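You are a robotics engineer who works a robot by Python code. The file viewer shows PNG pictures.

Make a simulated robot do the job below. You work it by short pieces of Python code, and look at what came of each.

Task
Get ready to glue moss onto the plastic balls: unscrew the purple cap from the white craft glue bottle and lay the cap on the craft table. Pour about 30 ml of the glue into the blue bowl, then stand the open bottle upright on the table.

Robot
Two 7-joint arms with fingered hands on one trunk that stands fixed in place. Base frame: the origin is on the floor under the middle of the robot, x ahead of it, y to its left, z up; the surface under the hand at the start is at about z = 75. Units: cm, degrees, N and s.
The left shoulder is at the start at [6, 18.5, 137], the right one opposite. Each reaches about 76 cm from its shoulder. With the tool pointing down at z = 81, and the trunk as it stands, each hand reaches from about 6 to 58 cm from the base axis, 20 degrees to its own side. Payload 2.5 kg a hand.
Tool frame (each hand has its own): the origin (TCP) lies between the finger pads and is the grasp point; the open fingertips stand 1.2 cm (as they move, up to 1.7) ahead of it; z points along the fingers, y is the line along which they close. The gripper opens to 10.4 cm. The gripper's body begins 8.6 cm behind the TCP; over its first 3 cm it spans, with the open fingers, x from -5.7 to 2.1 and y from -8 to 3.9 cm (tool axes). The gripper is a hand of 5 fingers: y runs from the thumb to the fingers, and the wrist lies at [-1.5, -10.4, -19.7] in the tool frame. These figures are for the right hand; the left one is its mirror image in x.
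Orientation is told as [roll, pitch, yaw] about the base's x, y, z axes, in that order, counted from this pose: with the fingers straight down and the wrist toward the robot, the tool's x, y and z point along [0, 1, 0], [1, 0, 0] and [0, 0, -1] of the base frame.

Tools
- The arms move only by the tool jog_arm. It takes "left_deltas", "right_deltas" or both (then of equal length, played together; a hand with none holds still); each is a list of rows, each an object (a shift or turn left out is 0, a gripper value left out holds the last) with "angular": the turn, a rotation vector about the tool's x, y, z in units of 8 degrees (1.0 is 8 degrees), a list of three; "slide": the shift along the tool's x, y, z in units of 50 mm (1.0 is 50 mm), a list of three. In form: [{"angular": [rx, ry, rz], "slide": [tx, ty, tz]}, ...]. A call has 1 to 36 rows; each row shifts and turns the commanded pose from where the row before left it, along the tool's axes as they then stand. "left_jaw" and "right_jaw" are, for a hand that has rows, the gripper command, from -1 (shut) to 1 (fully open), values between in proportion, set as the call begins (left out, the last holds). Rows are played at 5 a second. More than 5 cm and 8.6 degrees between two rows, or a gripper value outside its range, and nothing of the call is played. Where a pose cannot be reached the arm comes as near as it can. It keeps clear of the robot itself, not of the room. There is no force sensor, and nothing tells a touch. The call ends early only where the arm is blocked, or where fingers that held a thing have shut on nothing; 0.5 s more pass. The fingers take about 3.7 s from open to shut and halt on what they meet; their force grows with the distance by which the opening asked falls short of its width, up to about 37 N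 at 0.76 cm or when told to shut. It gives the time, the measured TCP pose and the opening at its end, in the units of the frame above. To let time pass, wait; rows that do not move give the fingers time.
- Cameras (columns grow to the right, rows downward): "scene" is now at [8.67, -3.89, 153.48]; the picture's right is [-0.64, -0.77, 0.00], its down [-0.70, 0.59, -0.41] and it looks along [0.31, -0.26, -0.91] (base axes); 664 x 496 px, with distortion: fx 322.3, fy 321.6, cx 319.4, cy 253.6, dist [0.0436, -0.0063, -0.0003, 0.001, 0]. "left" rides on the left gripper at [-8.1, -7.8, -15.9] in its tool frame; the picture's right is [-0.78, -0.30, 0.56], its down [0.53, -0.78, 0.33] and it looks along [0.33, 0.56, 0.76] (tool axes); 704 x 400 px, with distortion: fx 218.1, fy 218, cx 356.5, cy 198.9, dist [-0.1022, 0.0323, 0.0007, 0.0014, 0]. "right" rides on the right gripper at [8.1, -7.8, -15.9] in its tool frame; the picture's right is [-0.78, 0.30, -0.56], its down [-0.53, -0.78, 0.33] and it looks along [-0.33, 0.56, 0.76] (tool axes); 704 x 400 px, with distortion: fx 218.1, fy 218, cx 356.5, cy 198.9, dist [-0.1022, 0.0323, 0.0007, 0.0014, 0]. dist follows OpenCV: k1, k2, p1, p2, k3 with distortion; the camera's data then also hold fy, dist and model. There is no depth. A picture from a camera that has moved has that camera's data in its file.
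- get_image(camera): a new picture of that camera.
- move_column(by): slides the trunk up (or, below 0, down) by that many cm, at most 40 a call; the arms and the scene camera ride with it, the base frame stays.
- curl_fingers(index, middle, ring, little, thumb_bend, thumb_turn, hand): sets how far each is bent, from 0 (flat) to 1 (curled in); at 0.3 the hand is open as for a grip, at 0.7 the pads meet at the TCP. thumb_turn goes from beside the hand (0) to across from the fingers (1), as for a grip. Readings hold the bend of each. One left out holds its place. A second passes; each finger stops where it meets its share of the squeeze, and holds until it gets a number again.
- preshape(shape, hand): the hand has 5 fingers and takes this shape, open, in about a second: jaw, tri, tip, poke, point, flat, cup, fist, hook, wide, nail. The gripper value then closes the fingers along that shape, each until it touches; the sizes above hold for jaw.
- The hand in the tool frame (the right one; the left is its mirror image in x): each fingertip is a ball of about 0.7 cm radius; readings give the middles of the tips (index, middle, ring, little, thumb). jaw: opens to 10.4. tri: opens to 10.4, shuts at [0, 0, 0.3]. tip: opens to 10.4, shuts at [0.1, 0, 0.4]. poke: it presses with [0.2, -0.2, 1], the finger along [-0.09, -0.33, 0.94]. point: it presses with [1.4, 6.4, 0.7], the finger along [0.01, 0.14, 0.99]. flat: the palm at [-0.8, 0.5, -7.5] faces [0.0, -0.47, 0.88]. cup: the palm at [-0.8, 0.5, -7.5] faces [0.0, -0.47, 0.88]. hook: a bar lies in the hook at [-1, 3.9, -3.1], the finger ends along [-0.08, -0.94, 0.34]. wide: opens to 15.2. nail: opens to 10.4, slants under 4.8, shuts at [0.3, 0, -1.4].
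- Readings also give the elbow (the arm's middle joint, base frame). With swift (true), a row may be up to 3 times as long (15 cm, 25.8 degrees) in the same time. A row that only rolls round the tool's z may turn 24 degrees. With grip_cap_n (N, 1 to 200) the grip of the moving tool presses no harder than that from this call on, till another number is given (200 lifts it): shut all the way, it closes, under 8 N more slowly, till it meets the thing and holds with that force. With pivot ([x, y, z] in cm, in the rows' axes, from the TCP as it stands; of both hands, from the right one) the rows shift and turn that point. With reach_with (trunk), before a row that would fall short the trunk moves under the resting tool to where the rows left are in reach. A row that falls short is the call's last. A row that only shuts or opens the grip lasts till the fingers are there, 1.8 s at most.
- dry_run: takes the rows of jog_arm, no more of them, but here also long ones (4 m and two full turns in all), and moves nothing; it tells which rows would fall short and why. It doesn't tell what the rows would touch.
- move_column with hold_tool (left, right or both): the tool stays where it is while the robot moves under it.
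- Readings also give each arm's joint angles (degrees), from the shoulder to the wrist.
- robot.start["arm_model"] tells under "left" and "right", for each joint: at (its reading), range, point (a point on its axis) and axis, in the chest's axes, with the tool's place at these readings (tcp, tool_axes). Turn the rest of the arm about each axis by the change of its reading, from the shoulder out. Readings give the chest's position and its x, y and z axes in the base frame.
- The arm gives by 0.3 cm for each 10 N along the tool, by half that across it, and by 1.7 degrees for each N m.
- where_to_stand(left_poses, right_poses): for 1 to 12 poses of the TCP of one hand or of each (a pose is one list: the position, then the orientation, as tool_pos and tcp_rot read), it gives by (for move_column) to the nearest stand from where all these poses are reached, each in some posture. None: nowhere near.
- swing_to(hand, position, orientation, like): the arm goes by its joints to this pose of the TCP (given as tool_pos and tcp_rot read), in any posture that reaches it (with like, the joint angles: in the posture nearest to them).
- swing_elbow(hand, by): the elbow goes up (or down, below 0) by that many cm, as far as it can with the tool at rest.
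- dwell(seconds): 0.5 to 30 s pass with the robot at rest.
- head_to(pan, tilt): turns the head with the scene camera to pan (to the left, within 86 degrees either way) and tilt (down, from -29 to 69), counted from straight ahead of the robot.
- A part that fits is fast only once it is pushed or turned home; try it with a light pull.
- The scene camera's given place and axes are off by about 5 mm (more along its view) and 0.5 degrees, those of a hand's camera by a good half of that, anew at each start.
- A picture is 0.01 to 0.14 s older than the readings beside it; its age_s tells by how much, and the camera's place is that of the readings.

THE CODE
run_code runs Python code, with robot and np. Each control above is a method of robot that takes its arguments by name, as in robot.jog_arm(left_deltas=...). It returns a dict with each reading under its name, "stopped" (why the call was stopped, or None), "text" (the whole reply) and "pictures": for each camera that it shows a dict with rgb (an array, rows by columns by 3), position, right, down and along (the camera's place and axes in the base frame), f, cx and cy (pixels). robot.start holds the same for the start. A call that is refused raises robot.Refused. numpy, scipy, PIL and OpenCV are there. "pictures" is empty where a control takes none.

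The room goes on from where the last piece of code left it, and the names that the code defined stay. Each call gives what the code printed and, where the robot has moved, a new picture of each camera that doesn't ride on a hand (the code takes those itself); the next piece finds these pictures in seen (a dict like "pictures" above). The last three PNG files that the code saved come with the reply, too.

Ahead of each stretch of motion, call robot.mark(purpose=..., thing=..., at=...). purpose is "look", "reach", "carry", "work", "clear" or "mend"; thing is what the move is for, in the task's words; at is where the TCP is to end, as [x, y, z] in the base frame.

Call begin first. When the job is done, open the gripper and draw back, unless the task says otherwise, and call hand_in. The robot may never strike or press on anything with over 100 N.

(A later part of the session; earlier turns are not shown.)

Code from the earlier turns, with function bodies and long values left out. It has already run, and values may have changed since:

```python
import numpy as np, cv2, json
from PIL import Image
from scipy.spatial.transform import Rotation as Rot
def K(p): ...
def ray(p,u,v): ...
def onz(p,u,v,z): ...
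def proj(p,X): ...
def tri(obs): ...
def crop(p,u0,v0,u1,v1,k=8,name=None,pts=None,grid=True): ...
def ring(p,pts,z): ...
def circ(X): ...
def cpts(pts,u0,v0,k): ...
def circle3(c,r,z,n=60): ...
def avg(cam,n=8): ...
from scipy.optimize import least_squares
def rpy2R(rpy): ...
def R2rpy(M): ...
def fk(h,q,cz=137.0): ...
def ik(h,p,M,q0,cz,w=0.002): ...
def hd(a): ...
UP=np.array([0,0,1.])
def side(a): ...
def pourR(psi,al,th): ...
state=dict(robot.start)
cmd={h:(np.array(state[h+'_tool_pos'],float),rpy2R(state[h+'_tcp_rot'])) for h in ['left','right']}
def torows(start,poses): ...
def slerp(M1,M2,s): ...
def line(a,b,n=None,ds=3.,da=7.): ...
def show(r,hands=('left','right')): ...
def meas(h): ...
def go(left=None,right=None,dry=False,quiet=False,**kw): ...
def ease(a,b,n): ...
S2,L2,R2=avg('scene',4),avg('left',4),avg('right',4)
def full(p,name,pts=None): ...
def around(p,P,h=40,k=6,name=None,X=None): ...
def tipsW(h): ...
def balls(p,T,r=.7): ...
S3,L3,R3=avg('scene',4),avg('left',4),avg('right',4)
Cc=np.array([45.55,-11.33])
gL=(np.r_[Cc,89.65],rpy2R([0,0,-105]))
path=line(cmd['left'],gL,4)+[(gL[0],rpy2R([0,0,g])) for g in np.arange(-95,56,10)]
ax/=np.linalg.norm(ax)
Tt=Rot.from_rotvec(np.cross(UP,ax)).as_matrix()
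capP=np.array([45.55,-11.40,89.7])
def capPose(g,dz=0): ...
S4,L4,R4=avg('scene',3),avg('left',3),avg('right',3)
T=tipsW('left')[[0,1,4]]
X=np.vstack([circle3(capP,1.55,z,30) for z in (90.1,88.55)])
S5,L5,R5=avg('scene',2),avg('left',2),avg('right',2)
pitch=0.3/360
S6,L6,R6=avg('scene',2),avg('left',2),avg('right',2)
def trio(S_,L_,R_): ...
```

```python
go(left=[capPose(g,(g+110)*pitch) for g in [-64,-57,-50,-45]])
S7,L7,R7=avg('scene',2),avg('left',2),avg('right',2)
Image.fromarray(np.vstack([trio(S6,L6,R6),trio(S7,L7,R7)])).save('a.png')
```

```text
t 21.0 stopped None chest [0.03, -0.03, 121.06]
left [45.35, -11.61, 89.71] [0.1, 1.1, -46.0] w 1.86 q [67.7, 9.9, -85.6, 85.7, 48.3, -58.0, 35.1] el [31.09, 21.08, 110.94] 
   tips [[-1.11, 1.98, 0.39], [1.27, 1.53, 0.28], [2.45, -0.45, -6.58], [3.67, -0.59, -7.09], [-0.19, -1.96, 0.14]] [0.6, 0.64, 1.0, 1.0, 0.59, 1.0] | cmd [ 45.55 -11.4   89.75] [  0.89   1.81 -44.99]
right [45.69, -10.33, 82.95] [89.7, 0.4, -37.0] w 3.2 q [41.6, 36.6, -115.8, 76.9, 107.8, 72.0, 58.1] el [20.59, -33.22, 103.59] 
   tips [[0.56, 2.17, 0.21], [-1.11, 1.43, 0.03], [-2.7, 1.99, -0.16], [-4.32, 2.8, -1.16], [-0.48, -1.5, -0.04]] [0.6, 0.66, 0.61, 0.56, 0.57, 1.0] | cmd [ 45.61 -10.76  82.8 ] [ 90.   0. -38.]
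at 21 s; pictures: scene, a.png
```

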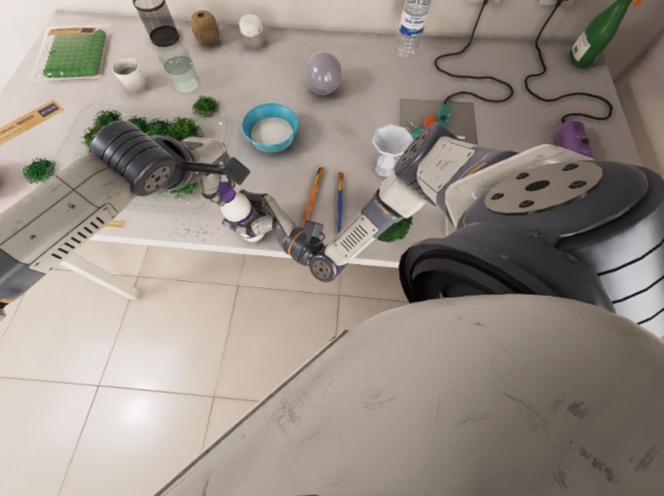

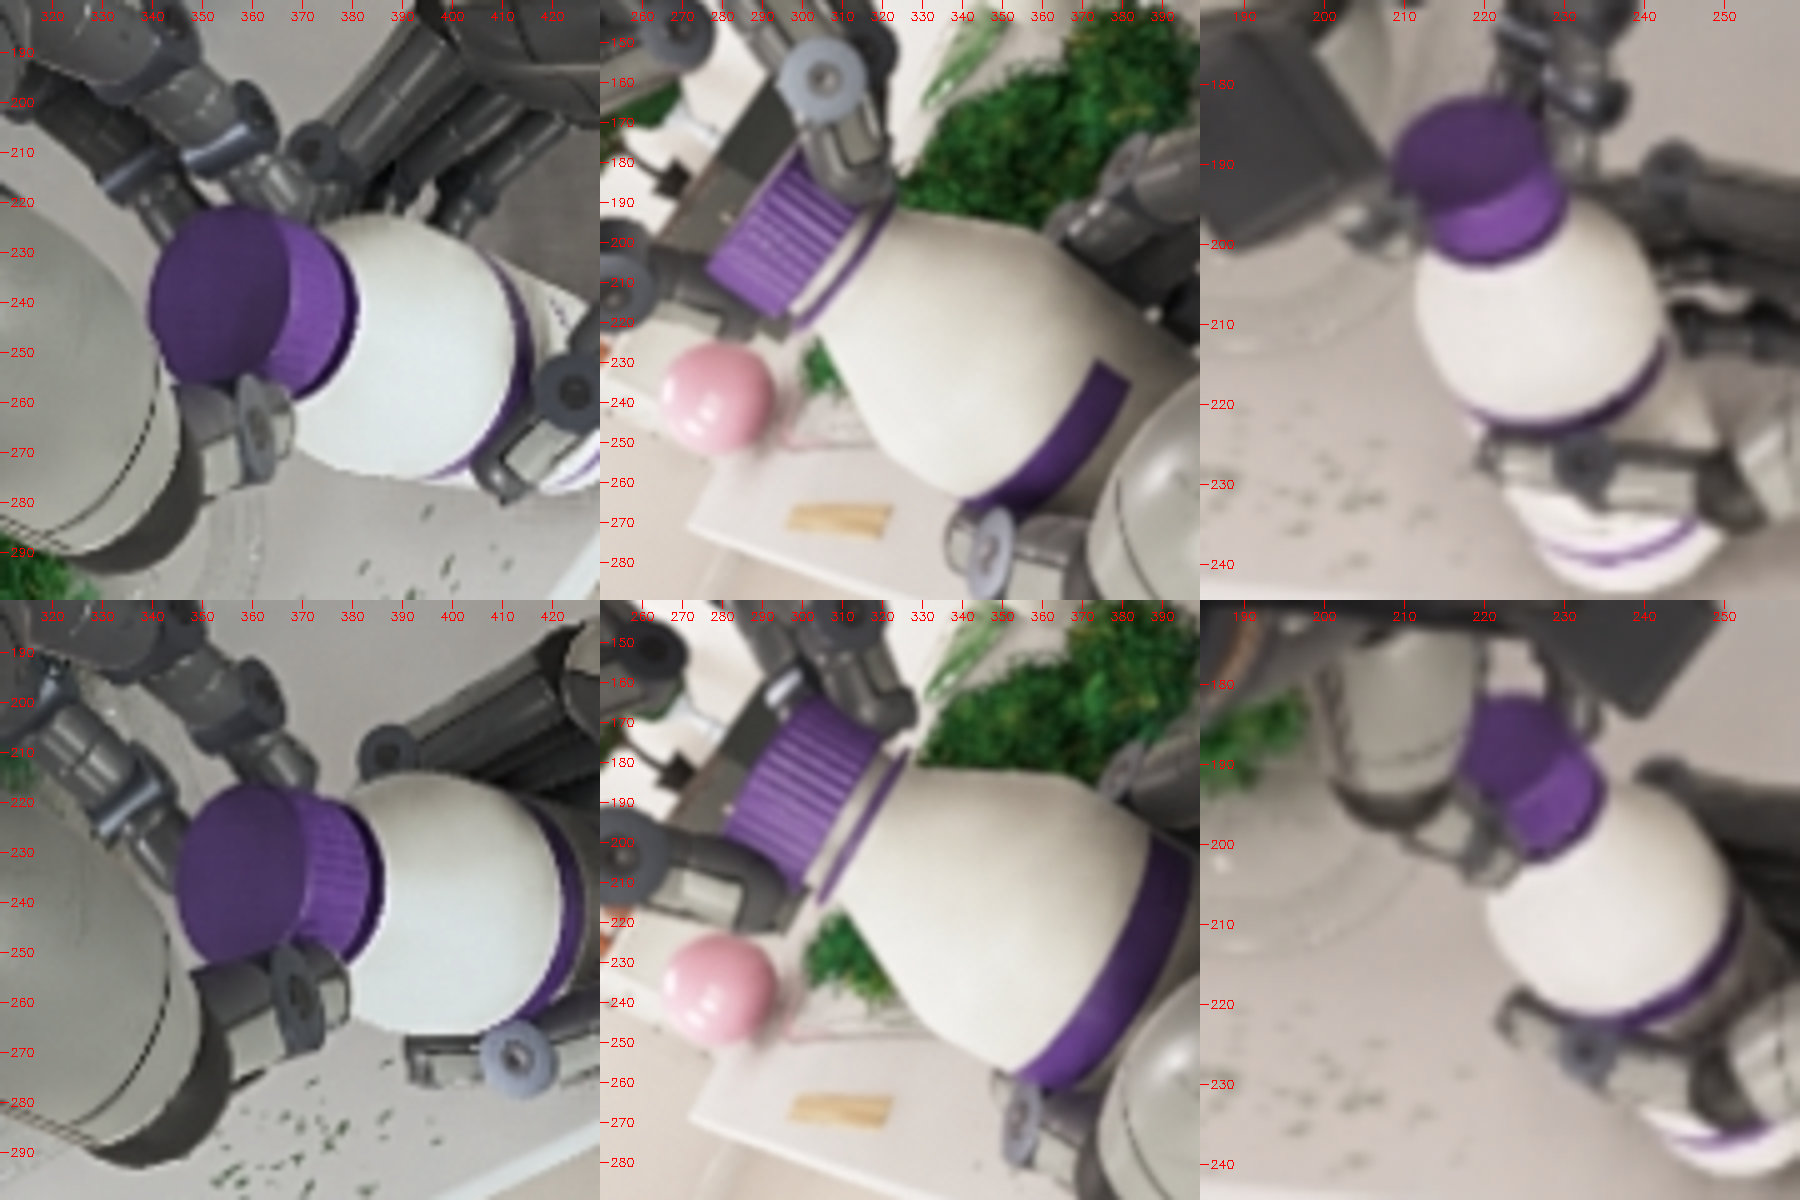

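```python
S7,L7,R7=avg('scene',4),avg('left',4),avg('right',4)
crop(L7,320,160,480,300,6,'a.png');crop(R7,250,130,490,330,5,'b.png');crop(S7,195,165,295,255,10,'c.png')
print(robot.get_image(camera='scene')['text'])
```

```text
taken
at 21 s; pictures: a.png, b.png, c.png
```

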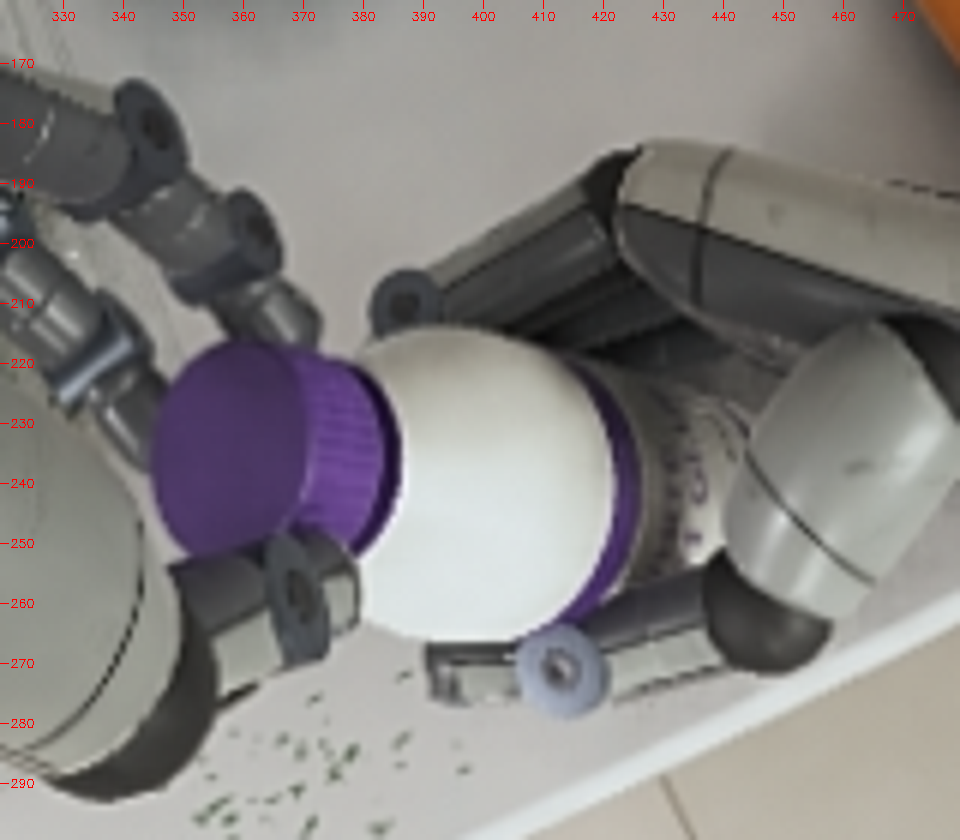

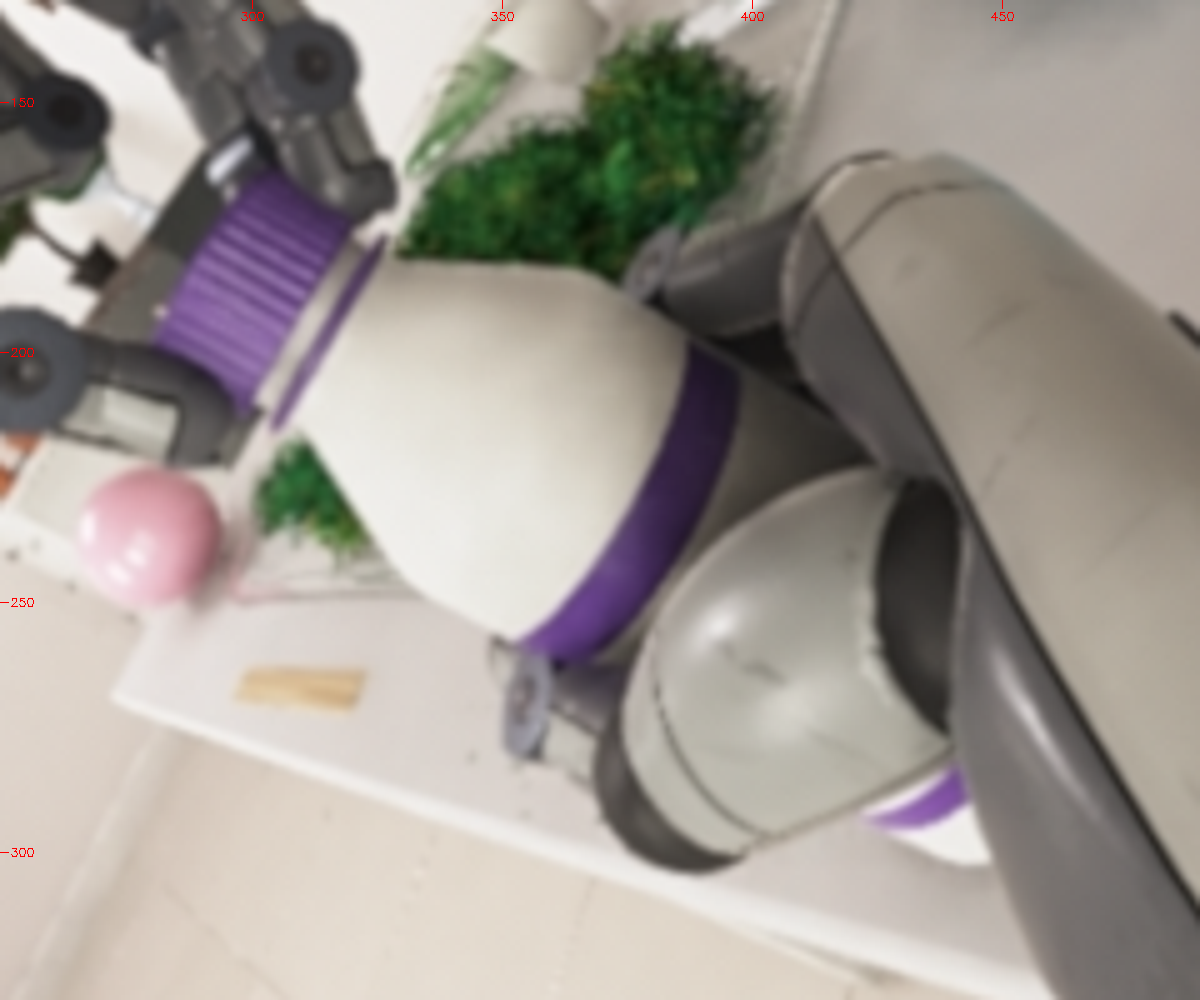

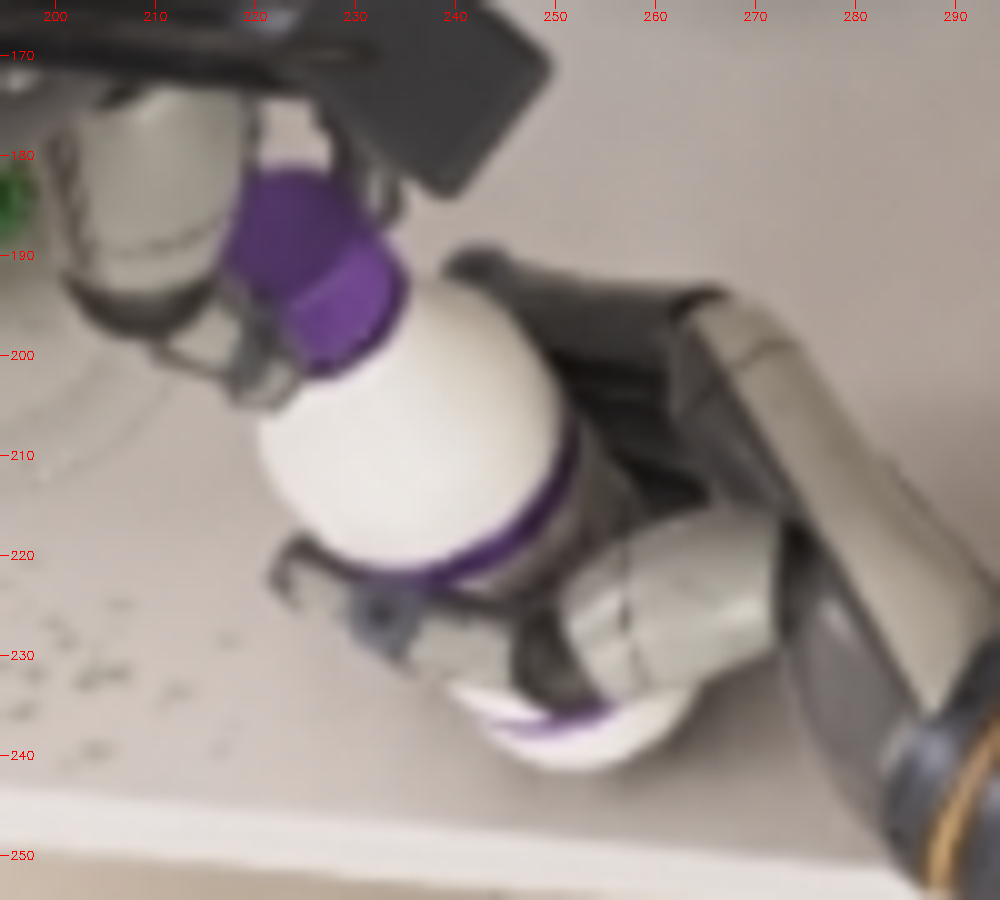

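```python
def profile(rb=2.55,hs=10.6,cap=True):
    P=[(0,0),(rb-.4,0),(rb,.5),(rb,hs-.3),(rb-.15,hs+.2),(1.35,12.9),(1.35,13.0),(1.6,13.0),(1.6,13.2),(1.35,13.2)]
    P+=[(1.35,13.5),(1.52,13.5),(1.52,14.95),(1.42,15.05),(0,15.05)] if cap else [(1.35,14.8),(0,14.8)]
    return np.array(P)
def sdf(P,rh):
    a=P[:-1][None];b=P[1:][None];x=rh[:,None]
    t=np.clip(((x-a)*(b-a)).sum(2)/((b-a)**2).sum(2),0,1)
    d=np.linalg.norm(x-a-t[...,None]*(b-a),axis=2).min(1)
    ins=(rh[:,1]>0)&(rh[:,1]<P[-1,1])&(rh[:,0]<np.interp(rh[:,1],P[1:-1,1]+np.arange(len(P)-2)*1e-6,P[1:-1,0]))
    return np.where(ins,-d,d)
def silres(base,axv,P,rays):
    out=[]
    for o,d in rays:
        t0=(base+7.5*axv-o)@d;Y=o+np.arange(t0-9,t0+9,.04)[:,None]*d-base
        h=Y@axv;r=np.linalg.norm(Y-h[:,None]*axv,axis=1);out.append(sdf(P,np.c_[r,h]).min())
    return np.array(out)
def unit(v): v=np.array(v,float);return v/np.linalg.norm(v)
def fitb(rays,x0,free=False,cap=True):
    f=lambda x: silres(x[:3],unit([x[3],x[4],1]),profile(*x[5:7],cap=cap) if free else profile(cap=cap),rays)
    r=least_squares(f,np.r_[x0,[2.55,10.6] if free else []],diff_step=None,x_scale=np.r_[1,1,1,.1,.1,[1,1] if free else []],loss='soft_l1',f_scale=.15)
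    return r.x,r.fun
def bpts(base,axv,n=36,prof=((1.52,15.05),(1.52,13.5),(2.55,10.4),(2.55,.5))):
    a=unit(np.cross(axv,[1,0,0]));b=np.cross(axv,a)
    return np.array([base+h*axv+r*(np.cos(t)*a+np.sin(t)*b) for r,h in prof for t in np.linspace(0,6.283,n)])
rays=[ray(R7,*q) for q in cpts([(420,260),(500,263),(570,268),(620,292),(760,385),(840,432),(310,445),(350,510),(395,570),(440,605),(480,628),(170,315),(205,250),(245,190),(290,178),(330,205),(387,238),(272,430)],250,130,5)]
rays+=[ray(L7,*q) for q in cpts([(150,460),(175,380),(240,340),(165,525),(450,325),(520,338),(460,640),(400,632)],320,160,6)]
rays+=[ray(S7,q[0]-.6,q[1]+.8) for q in cpts([(295,163),(258,440),(280,500),(490,298),(530,345),(590,430),(450,695),(490,745),(570,772),(650,745),(695,695)],195,165,10)]
x,res=fitb(rays,[44,-13,75,.1,.1],True);print(x,res)
base7,ax7=x[:3],unit([x[3],x[4],1]);print('tilt',np.degrees(np.arccos(ax7[2])),'cap',base7+14.3*ax7)
for h in ['right','left']:
    p,M=meas(h);print(h,'axis in tool',M.T@ax7,'mid',M.T@(base7+7.7*ax7-p),'cap',M.T@(base7+14.3*ax7-p))
X=bpts(base7,ax7)
Image.fromarray(np.hstack([crop(L7,320,160,470,310,4,pts=proj(L7,X)),crop(R7,270,130,470,330,3,pts=proj(R7,X)),crop(S7,195,160,295,260,6,pts=proj(S7,X))])).save('a.png')
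```

```text
[ 42.63 -13.75  75.42   0.21   0.12   2.73  10.35] [-0.09 -0.05 -0.01 -0.   -0.08 -0.04  0.07  0.08  0.04  0.1   0.1  -0.06 -0.09 -0.05  0.05  0.02  0.03  0.24  0.05  0.05  0.09  0.07  0.02  0.1  -0.12 -0.14
  0.08 -0.08  0.05  0.05  0.03  0.07 -0.02  0.01 -0.06 -0.03 -0.04]
tilt 13.495429799934072 cap [ 45.51 -12.06  89.32]
right axis in tool [0.97 0.08 0.21] mid [-0.06  0.31 -2.91] cap [ 6.37  0.86 -1.53]
left axis in tool [ 0.23  0.04 -0.97] mid [-1.71  0.21  6.8 ] cap [-0.2   0.45  0.38]
at 21 s; pictures: a.png
```

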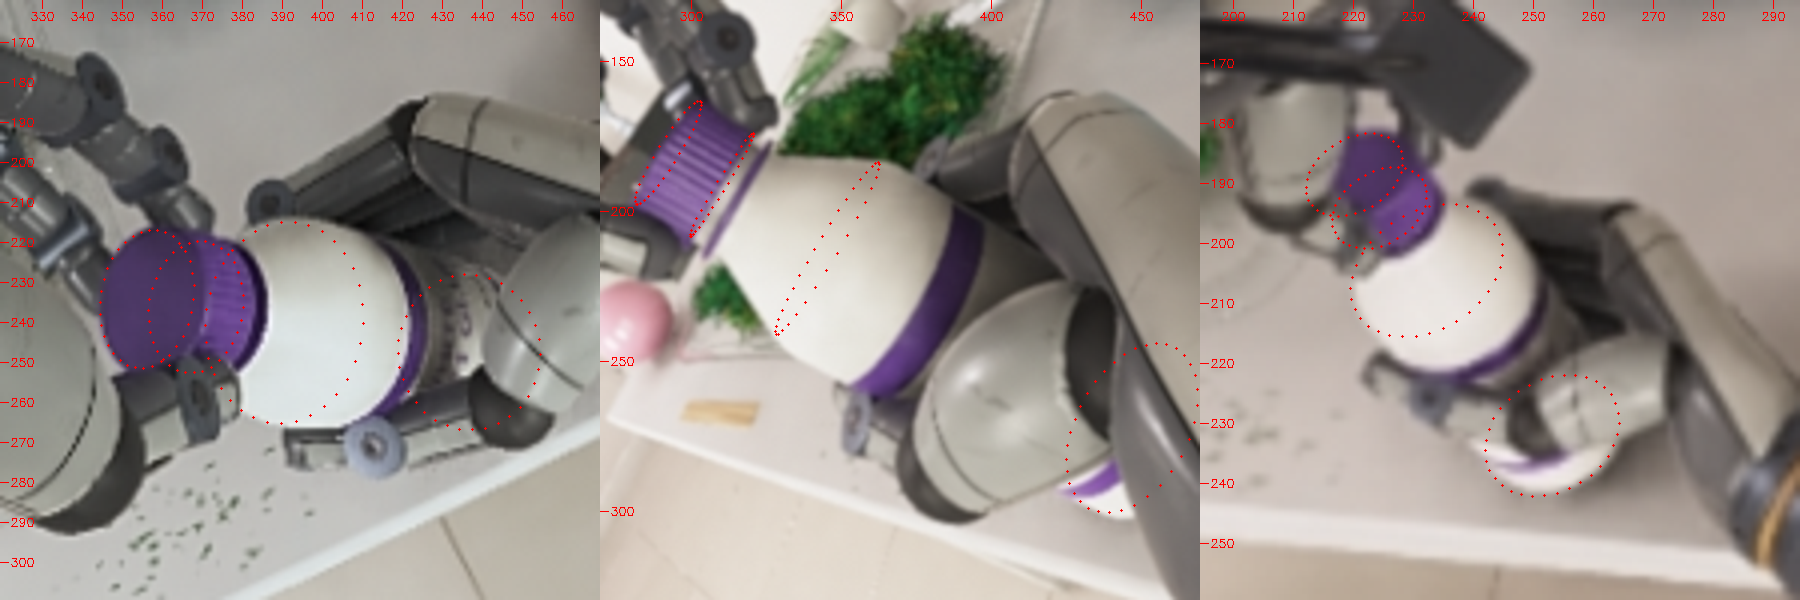

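```python
robot.mark(purpose='mend',thing='white craft glue bottle',at=cmd['left'][0].tolist())
go(left=[cmd['left']],left_jaw=0.2)
S8,L8,R8=avg('scene',3),avg('left',3),avg('right',3)
def trio2(S_,L_,R_,X=None):
    f=lambda p: None if X is None else proj(p,X)
    return np.hstack([crop(L_,320,160,470,310,4,pts=f(L_)),crop(R_,270,130,470,330,3,pts=f(R_)),crop(S_,195,160,295,260,6,pts=f(S_))])
Image.fromarray(trio2(S8,L8,R8,X)).save('a.png')
```

```text
t 22.5 stopped None chest [0.03, -0.03, 121.06]
left [45.62, -11.36, 89.75] [0.8, 1.4, -45.0] w 6.33 q [67.9, 9.8, -85.6, 85.5, 47.6, -59.1, 35.7] el [31.13, 21.04, 111.13] 
   tips [[-0.81, 3.79, 0.36], [0.91, 3.79, 0.4], [2.51, -0.69, -5.72], [3.66, -0.65, -6.31], [0.06, -3.94, 0.28]] [0.46, 0.46, 0.96, 0.97, 0.45, 1.0] | cmd [ 45.55 -11.4   89.75] [  0.89   1.81 -44.99]
right [45.67, -10.65, 82.95] [90.0, 0.1, -38.1] w 2.93 q [41.2, 36.6, -115.4, 76.8, 108.3, 73.0, 57.7] el [20.24, -33.09, 103.49] 
   tips [[0.57, 1.98, 0.17], [-1.07, 1.24, 0.09], [-2.82, 1.41, -0.06], [-4.32, 2.01, -1.17], [0.02, -1.64, -0.02]] [0.62, 0.68, 0.66, 0.61, 0.58, 1.0] | cmd [ 45.61 -10.76  82.8 ] [ 90.   0. -38.]
at 23 s; pictures: scene, a.png
```

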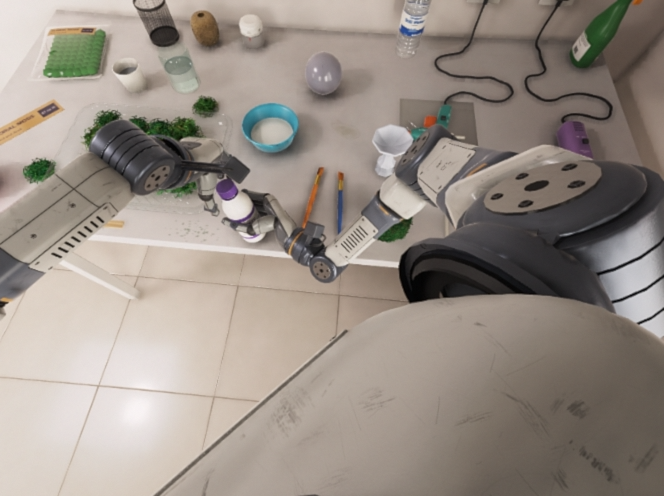

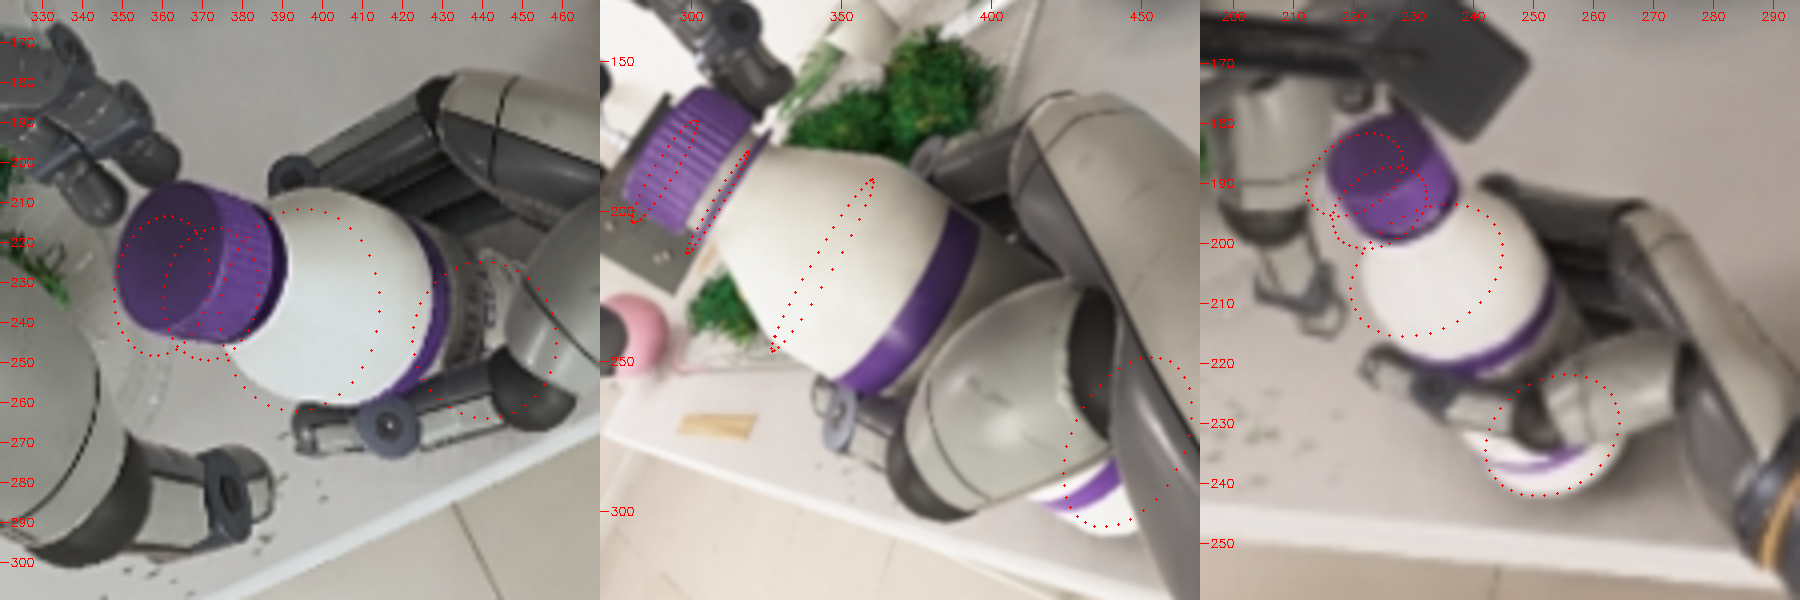

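```python
S8,L8,R8=avg('scene',4),avg('left',4),avg('right',4)
def gam(p,g=.7):
    q=dict(p);q['rgb']=(255*(p['rgb']/255.)**g).astype(np.uint8);return q
crop(gam(L8),330,160,530,300,6,'a.png');crop(R8,250,130,490,330,5,'b.png');crop(gam(S8),195,165,305,255,10,'c.png')
```

```text
at 23 s; pictures: a.png, b.png, c.png
```

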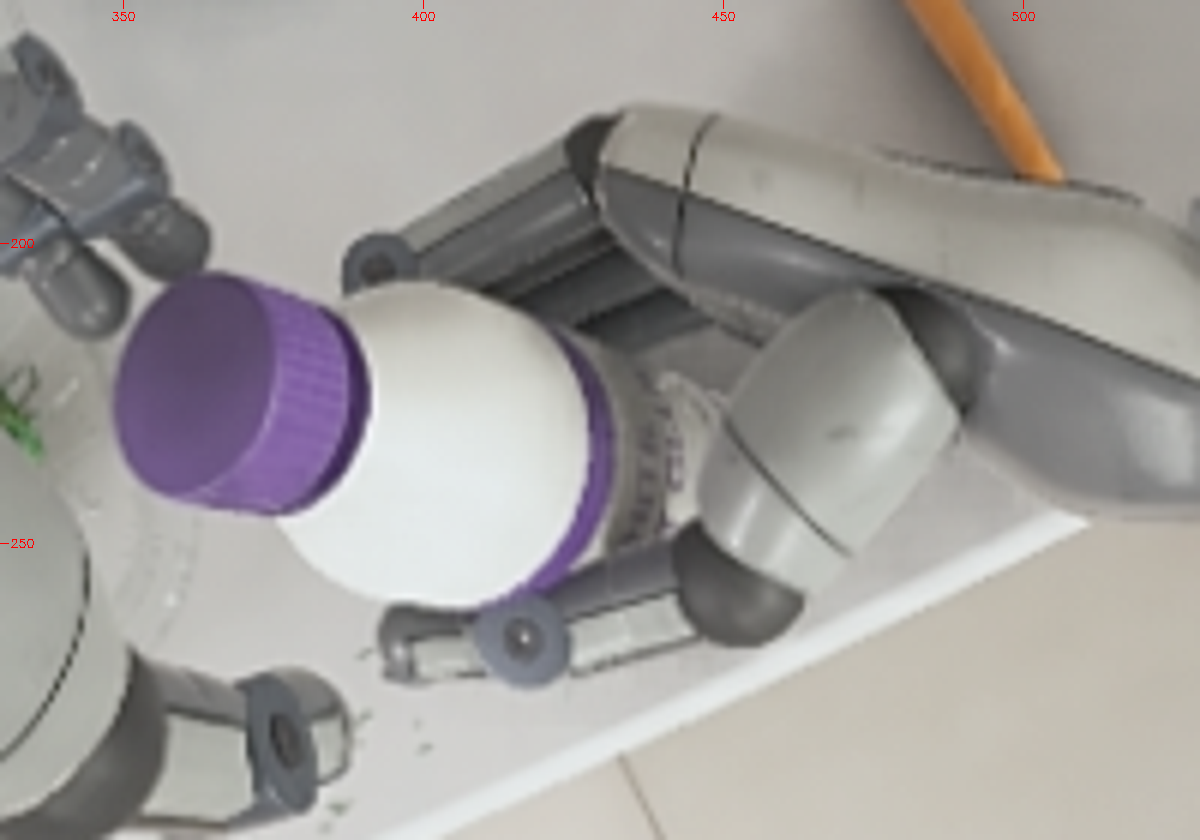

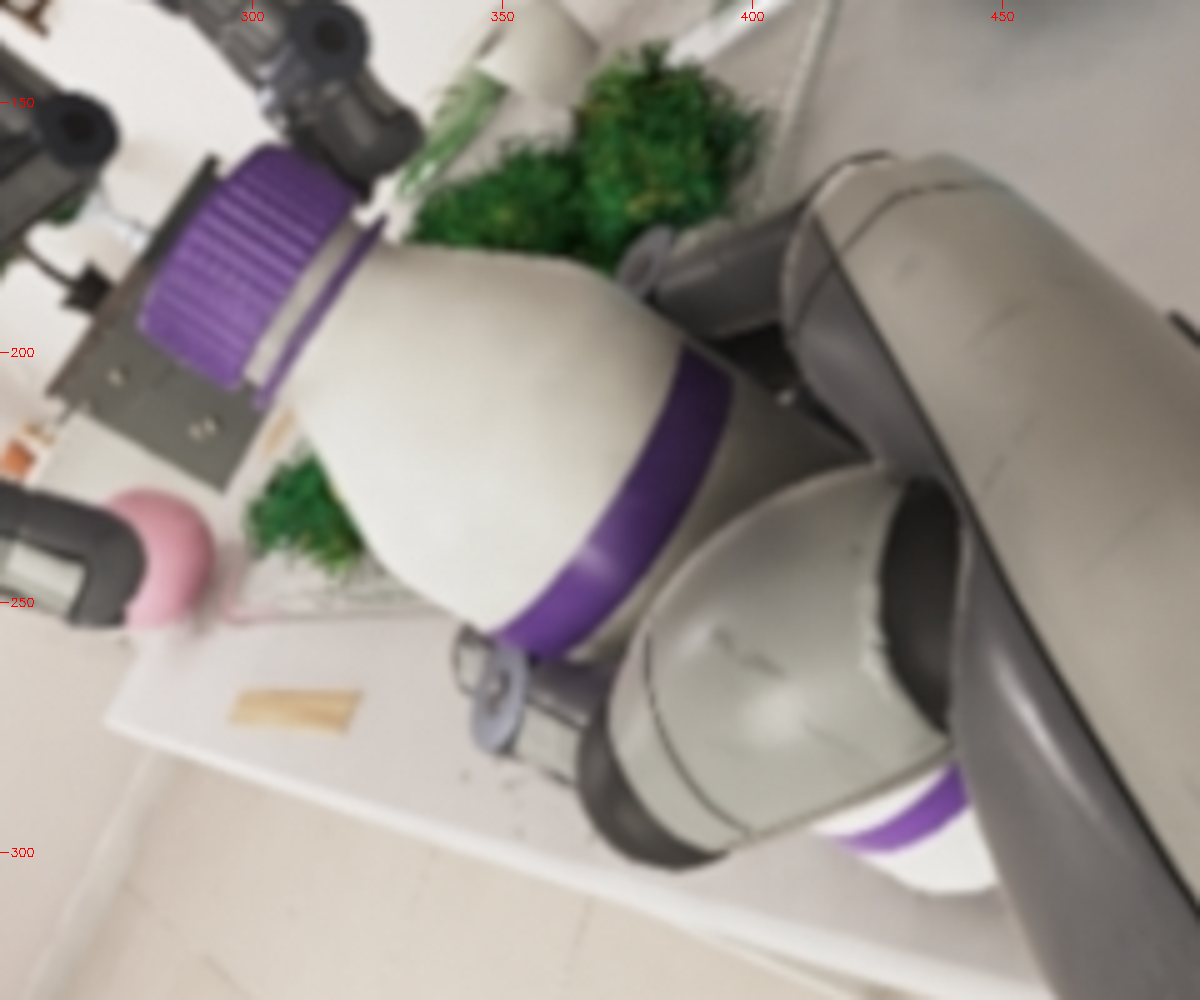

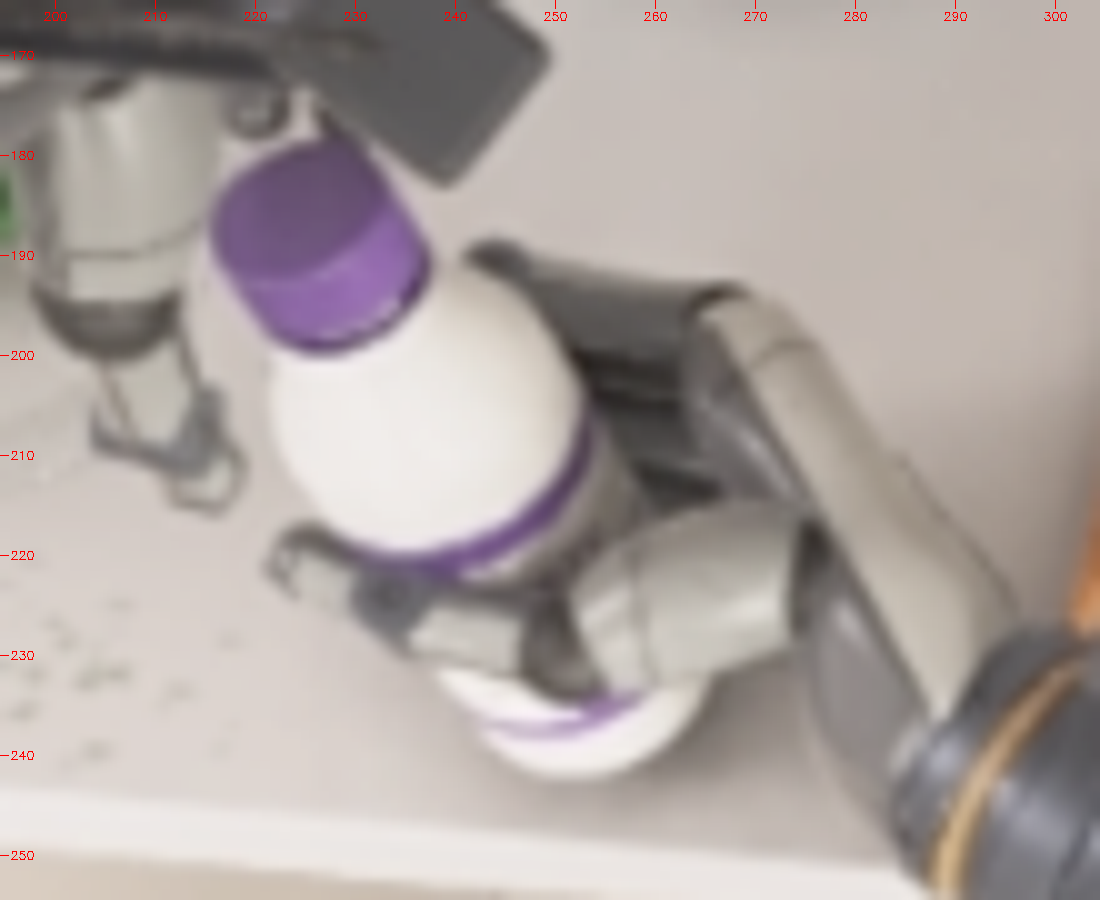

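```python
def profile(rb=2.72,hs=10.4,cap=True):
    P=[(0,0),(rb-.4,0),(rb,.5),(rb,hs-.3),(rb-.15,hs+.2),(1.35,12.9),(1.35,13.0),(1.6,13.0),(1.6,13.15),(1.35,13.15)]
    P+=[(1.35,13.5),(1.55,13.5),(1.55,14.95),(1.45,15.05),(0,15.05)] if cap else [(1.35,14.8),(0,14.8)]
    return np.array(P)
rays=[ray(R8,*q) for q in cpts([(420,245),(500,253),(570,260),(615,280),(760,385),(840,438),(303,432),(340,500),(385,568),(430,600),(455,617),(155,290),(195,220),(240,165),(300,155),(340,185),(165,352),(205,378),(387,215),(258,408),(830,840),(880,872),(940,893)],250,130,5)]
rays+=[ray(L8,*q) for q in cpts([(112,410),(140,320),(205,270),(140,480),(420,279),(490,290),(370,598),(310,560),(220,508)],330,160,6)]
rays+=[ray(S8,q[0]-.6,q[1]+.8) for q in cpts([(210,225),(260,160),(270,410),(295,490),(500,278),(545,330),(440,680),(490,745),(570,779),(655,752),(705,690)],195,165,10)]
x,res=fitb(rays,[43,-13,75,.2,.1],True);print(x,res)
base8,ax8=x[:3],unit([x[3],x[4],1]);print('tilt',np.degrees(np.arccos(ax8[2])),'cap',base8+14.3*ax8)
p,M=meas('right');print('axis in tool',M.T@ax8,'mid',M.T@(base8+7.7*ax8-p),'base',M.T@(base8-p))
for n,q,z in [('palm a',(600,215),84),('palm b',(680,290),82),('thenar',(700,470),83),('thenar2',(750,380),83),('thumb ip',(522,640),83.8),('thumb mp',(740,590),83),('idx pip',(378,266),84.4),('idx mcp',(600,160),84.3)]:
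    print(n,M.T@(onz(L8,*cpts([q],330,160,6)[0],z)-p))
for n,q,z in [('palm a',(685,340),84),('palm b',(730,480),82),('thenar',(572,610),83),('thenar2',(640,535),83),('thumb ip',(388,600),83.8),('thumb mp',(560,650),83)]:
    u,v=cpts([q],195,165,10)[0];print(n,M.T@(onz(S8,u-.6,v+.8,z)-p))
```

```text
[ 42.43 -13.78  75.79   0.21   0.08   2.8   10.12] [ 0.03  0.06  0.08  0.06 -0.02  0.   -0.02  0.02 -0.02 -0.07 -0.05  0.01  0.01  0.03  0.24  0.2   0.21  0.21  0.16  0.11 -0.1  -0.07  0.03  0.06 -0.01  0.07
  0.09 -0.04  0.04 -0.05 -0.04  0.16  0.01 -0.07  0.    0.13 -0.03 -0.14  0.06  0.03  0.11  0.1  -0.05]
tilt 12.843167701970836 cap [ 45.42 -12.71  89.73]
axis in tool [0.98 0.12 0.19] mid [ 0.35  0.29 -3.01] base [-7.16 -0.61 -4.46]
palm a [ 1.05  2.19 -7.39]
palm b [-0.95  0.98 -7.59]
thenar [ 0.05 -2.12 -5.99]
thenar2 [ 0.05 -1.39 -7.55]
thumb ip [ 0.84 -2.93 -2.05]
thumb mp [ 0.04 -4.04 -5.35]
idx pip [ 1.46  3.99 -3.68]
idx mcp [ 1.36  2.88 -8.  ]
palm a [ 1.05  2.4  -7.4 ]
palm b [-0.95  0.42 -8.05]
thenar [ 0.04 -3.   -5.3 ]
thenar2 [ 0.05 -1.38 -6.52]
thumb ip [ 0.84 -3.14 -2.  ]
thumb mp [ 0.04 -3.87 -5.12]
at 23 s; pictures: none, as the robot has not moved
```

```python
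p,M=cmd['right']
g2=(p+M@np.array([-0.3,-0.7,-0.5]),M)
robot.mark(purpose='mend',thing='white craft glue bottle',at=g2[0].tolist())
g1=(p+M@np.array([-0.3,0,0]),M)
go(right=[g1,g1]+line(g1,g2,4),right_jaw=0.15)
S9,L9,R9=avg('scene',3),avg('left',3),avg('right',3)
X=bpts(np.array([42.4,-13.8,75]),UP,prof=((1.55,15.05),(1.55,13.5),(2.75,10.2),(2.75,.5)))
crop(gam(L9),330,160,530,300,6,'a.png',proj(L9,X));crop(R9,250,130,490,330,5,'b.png',proj(R9,X));crop(gam(S9),195,165,305,255,10,'c.png',proj(S9,X))
```

```text
t 24.0 stopped None chest [0.02, -0.03, 121.06]
left [45.6, -11.37, 89.76] [0.8, 1.4, -45.1] w 6.33 q [67.9, 9.8, -85.6, 85.5, 47.6, -59.0, 35.7] el [31.13, 21.03, 110.99] 
   tips [[-0.81, 3.79, 0.36], [0.91, 3.79, 0.4], [2.57, -0.65, -5.61], [3.63, -0.8, -6.13], [0.06, -3.94, 0.28]] [0.46, 0.46, 0.95, 0.96, 0.45, 1.0] | cmd [ 45.55 -11.4   89.75] [  0.89   1.81 -44.99]
right [44.89, -10.55, 82.63] [90.0, 0.0, -38.1] w 5.87 q [40.0, 36.6, -115.4, 77.0, 107.6, 74.0, 57.3] el [20.09, -32.99, 103.1] 
   tips [[0.59, 3.76, 0.37], [-1.19, 3.72, 0.44], [-2.78, 3.69, -0.01], [-4.22, 4.05, -1.19], [-0.02, -3.72, 0.31]] [0.48, 0.47, 0.47, 0.47, 0.48, 1.0] | cmd [ 44.76 -10.73  82.5 ] [ 90.   0. -38.]
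at 24 s; pictures: scene, a.png, b.png, c.png
```

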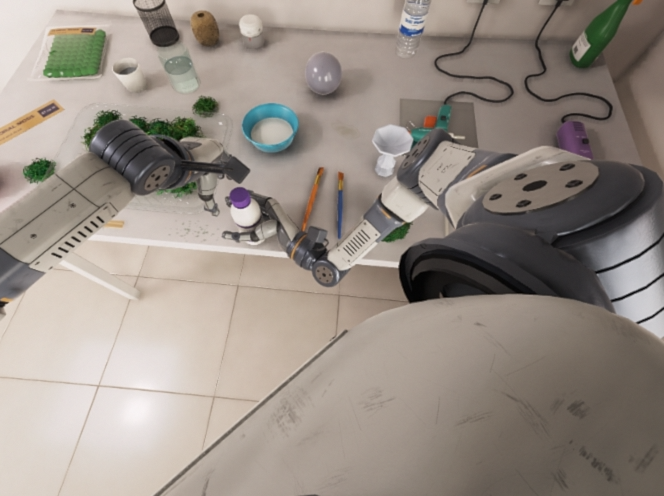

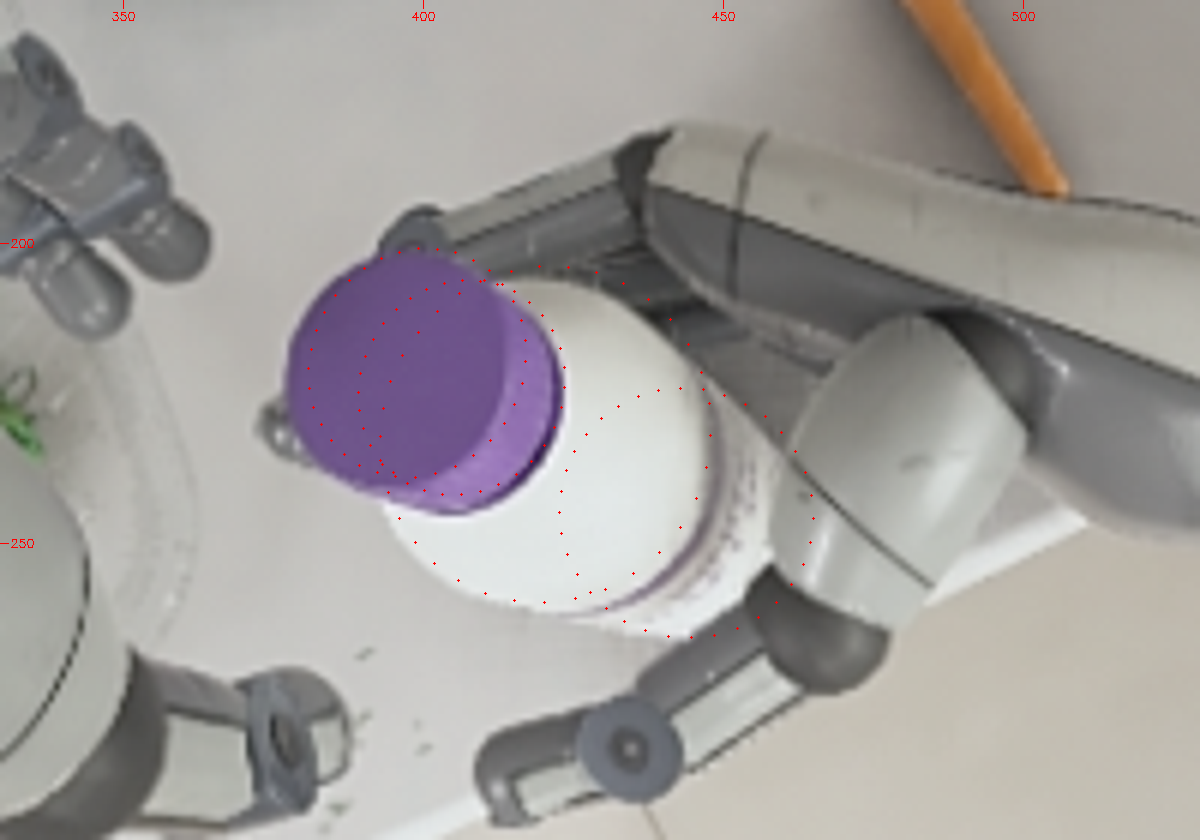

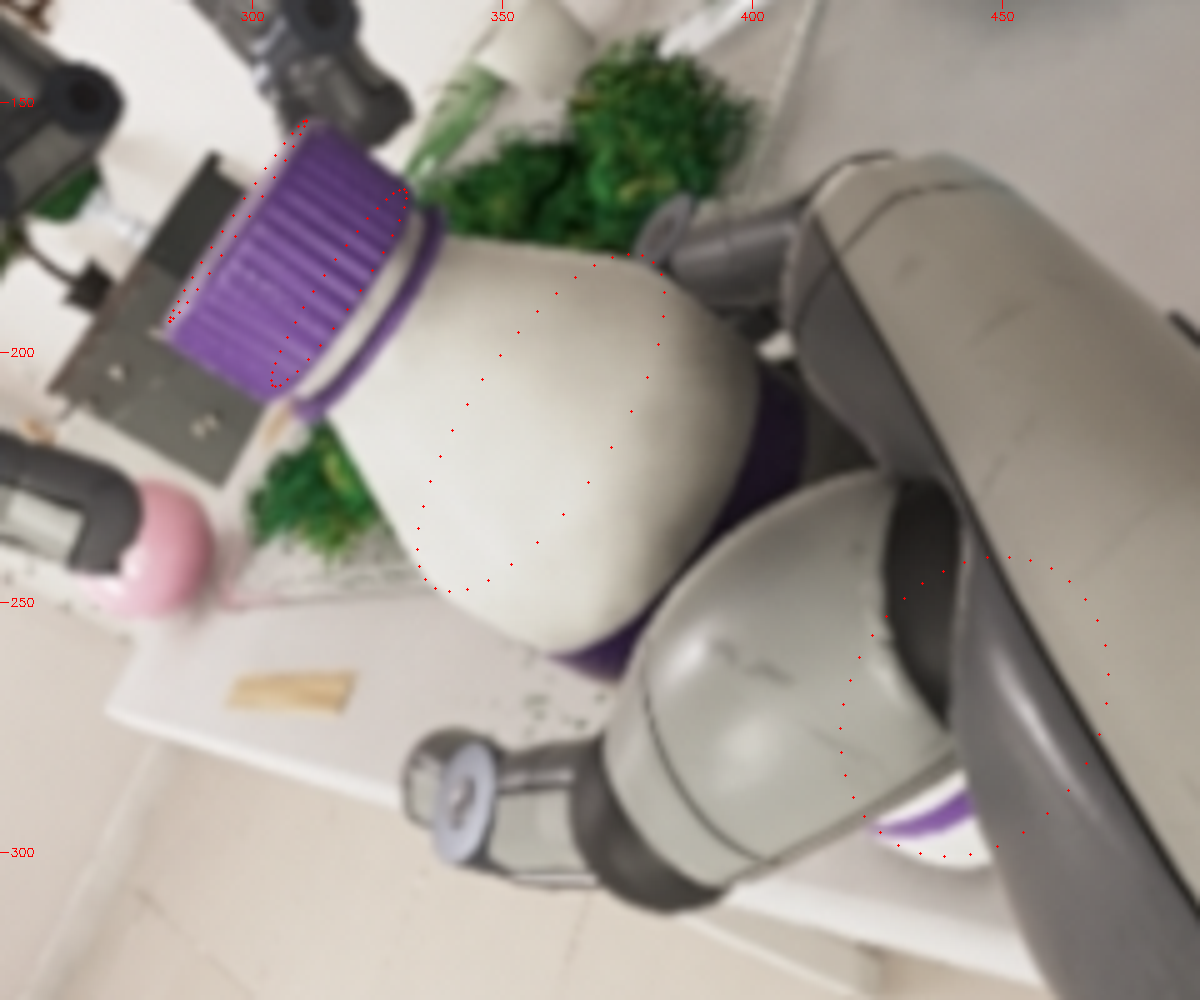

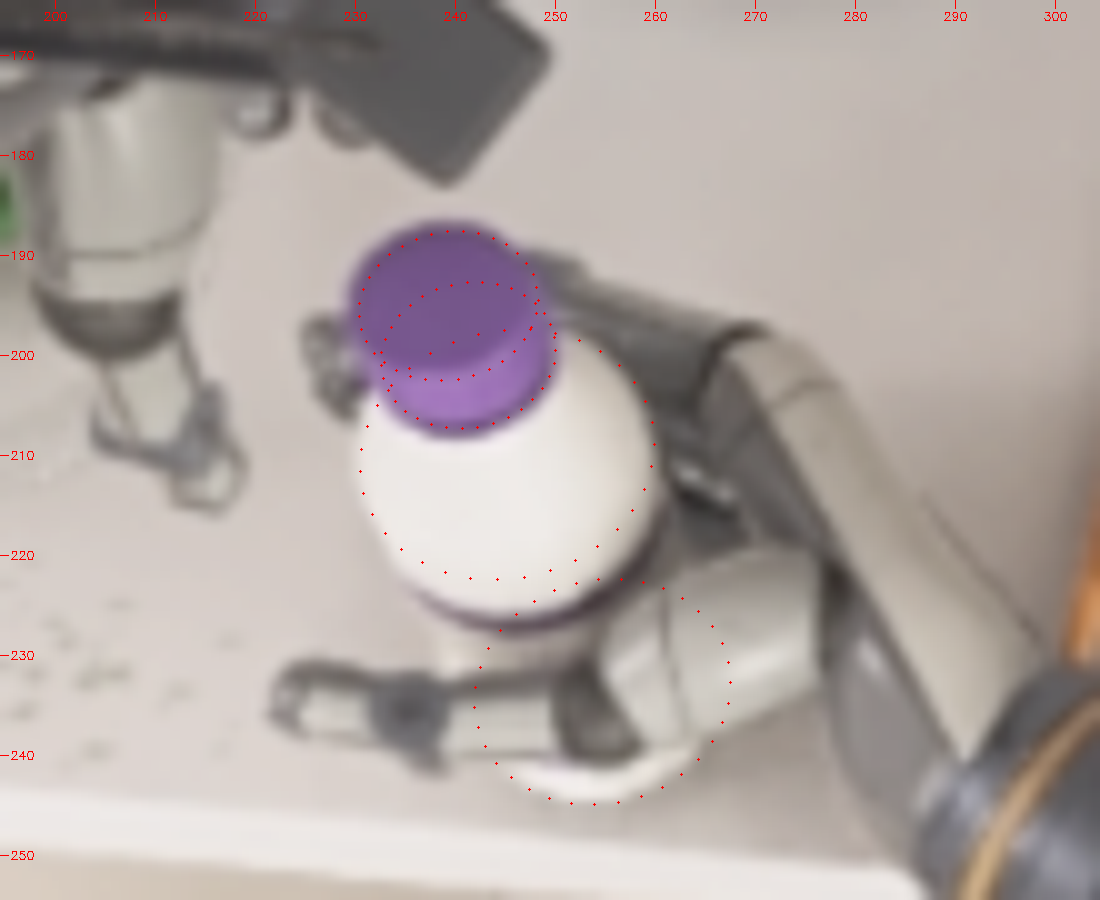

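```python
p,M=cmd['right']
g3=(p+M@np.array([0,-0.3,0.25]),M)
robot.mark(purpose='reach',thing='white craft glue bottle',at=g3[0].tolist())
go(right=[g3],quiet=True)
r=robot.curl_fingers(index=.9,middle=.9,ring=.9,little=.9,thumb_bend=.9,hand='right');state.update(r);show(r);print(r['text'][:400])
S10,L10,R10=avg('scene',3),avg('left',3),avg('right',3)
PR=((1.6,15.05),(1.6,13.5),(2.75,10.2),(2.75,.5))
X=bpts(np.array([42.35,-13.7,75]),UP,prof=PR)
crop(gam(L10),330,160,530,300,6,'a.png',proj(L9,X));crop(R10,250,130,490,330,5,'b.png',proj(R10,X));crop(gam(S10),195,165,305,255,10,'c.png',proj(S9,X))
```

```text
t 25.8 stopped None chest [0.03, -0.03, 121.06]
left [45.61, -11.38, 89.76] [0.9, 1.5, -45.0] w 6.33 q [67.9, 9.8, -85.6, 85.5, 47.6, -59.0, 35.7] el [30.89, 20.93, 110.92] 
   tips [[-0.81, 3.79, 0.36], [0.91, 3.79, 0.4], [2.57, -0.65, -5.61], [3.63, -0.8, -6.13], [0.06, -3.94, 0.28]] [0.46, 0.46, 0.95, 0.96, 0.45, 1.0] | cmd [ 45.55 -11.4   89.75] [  0.89   1.81 -44.99]
right [44.74, -10.23, 82.58] [90.1, 0.1, -38.1] w 0.75 q [39.6, 36.1, -115.1, 77.1, 107.7, 74.2, 56.8] el [19.52, -32.75, 103.06] 
   tips [[0.91, 1.43, -0.02], [-1.0, 0.09, -0.88], [-2.62, 0.39, -1.01], [-4.46, 3.21, -1.15], [0.65, -0.82, -0.38]] [0.69, 0.75, 0.74, 0.51, 0.58, 0.98] | cmd [ 44.67 -10.34  82.5 ] [ 90.   0. -38.]
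t: 25.8
left_tool_pos: [45.61, -11.38, 89.76]
left_tcp_rot: [0.9, 1.5, -45.0]
left_gripper_width: 6.33
left_shape: tri
left_bend: [0.46, 0.46, 0.95, 0.96, 0.45, 1.0]
left_fingertips: [[-0.81, 3.79, 0.36], [0.91, 3.79, 0.4], [2.57, -0.65, -5.61], [3.63, -0.8, -6.13], [0.06, -3.94, 0.28]]
left_joint angles: [67.9, 9.8, -85.6, 85.5, 47.6, -59.0, 35.7]
left_elbow: [30.89, 20.93, 110.92]
right_tool_pos
at 26 s; pictures: scene, a.png, b.png, c.png
```

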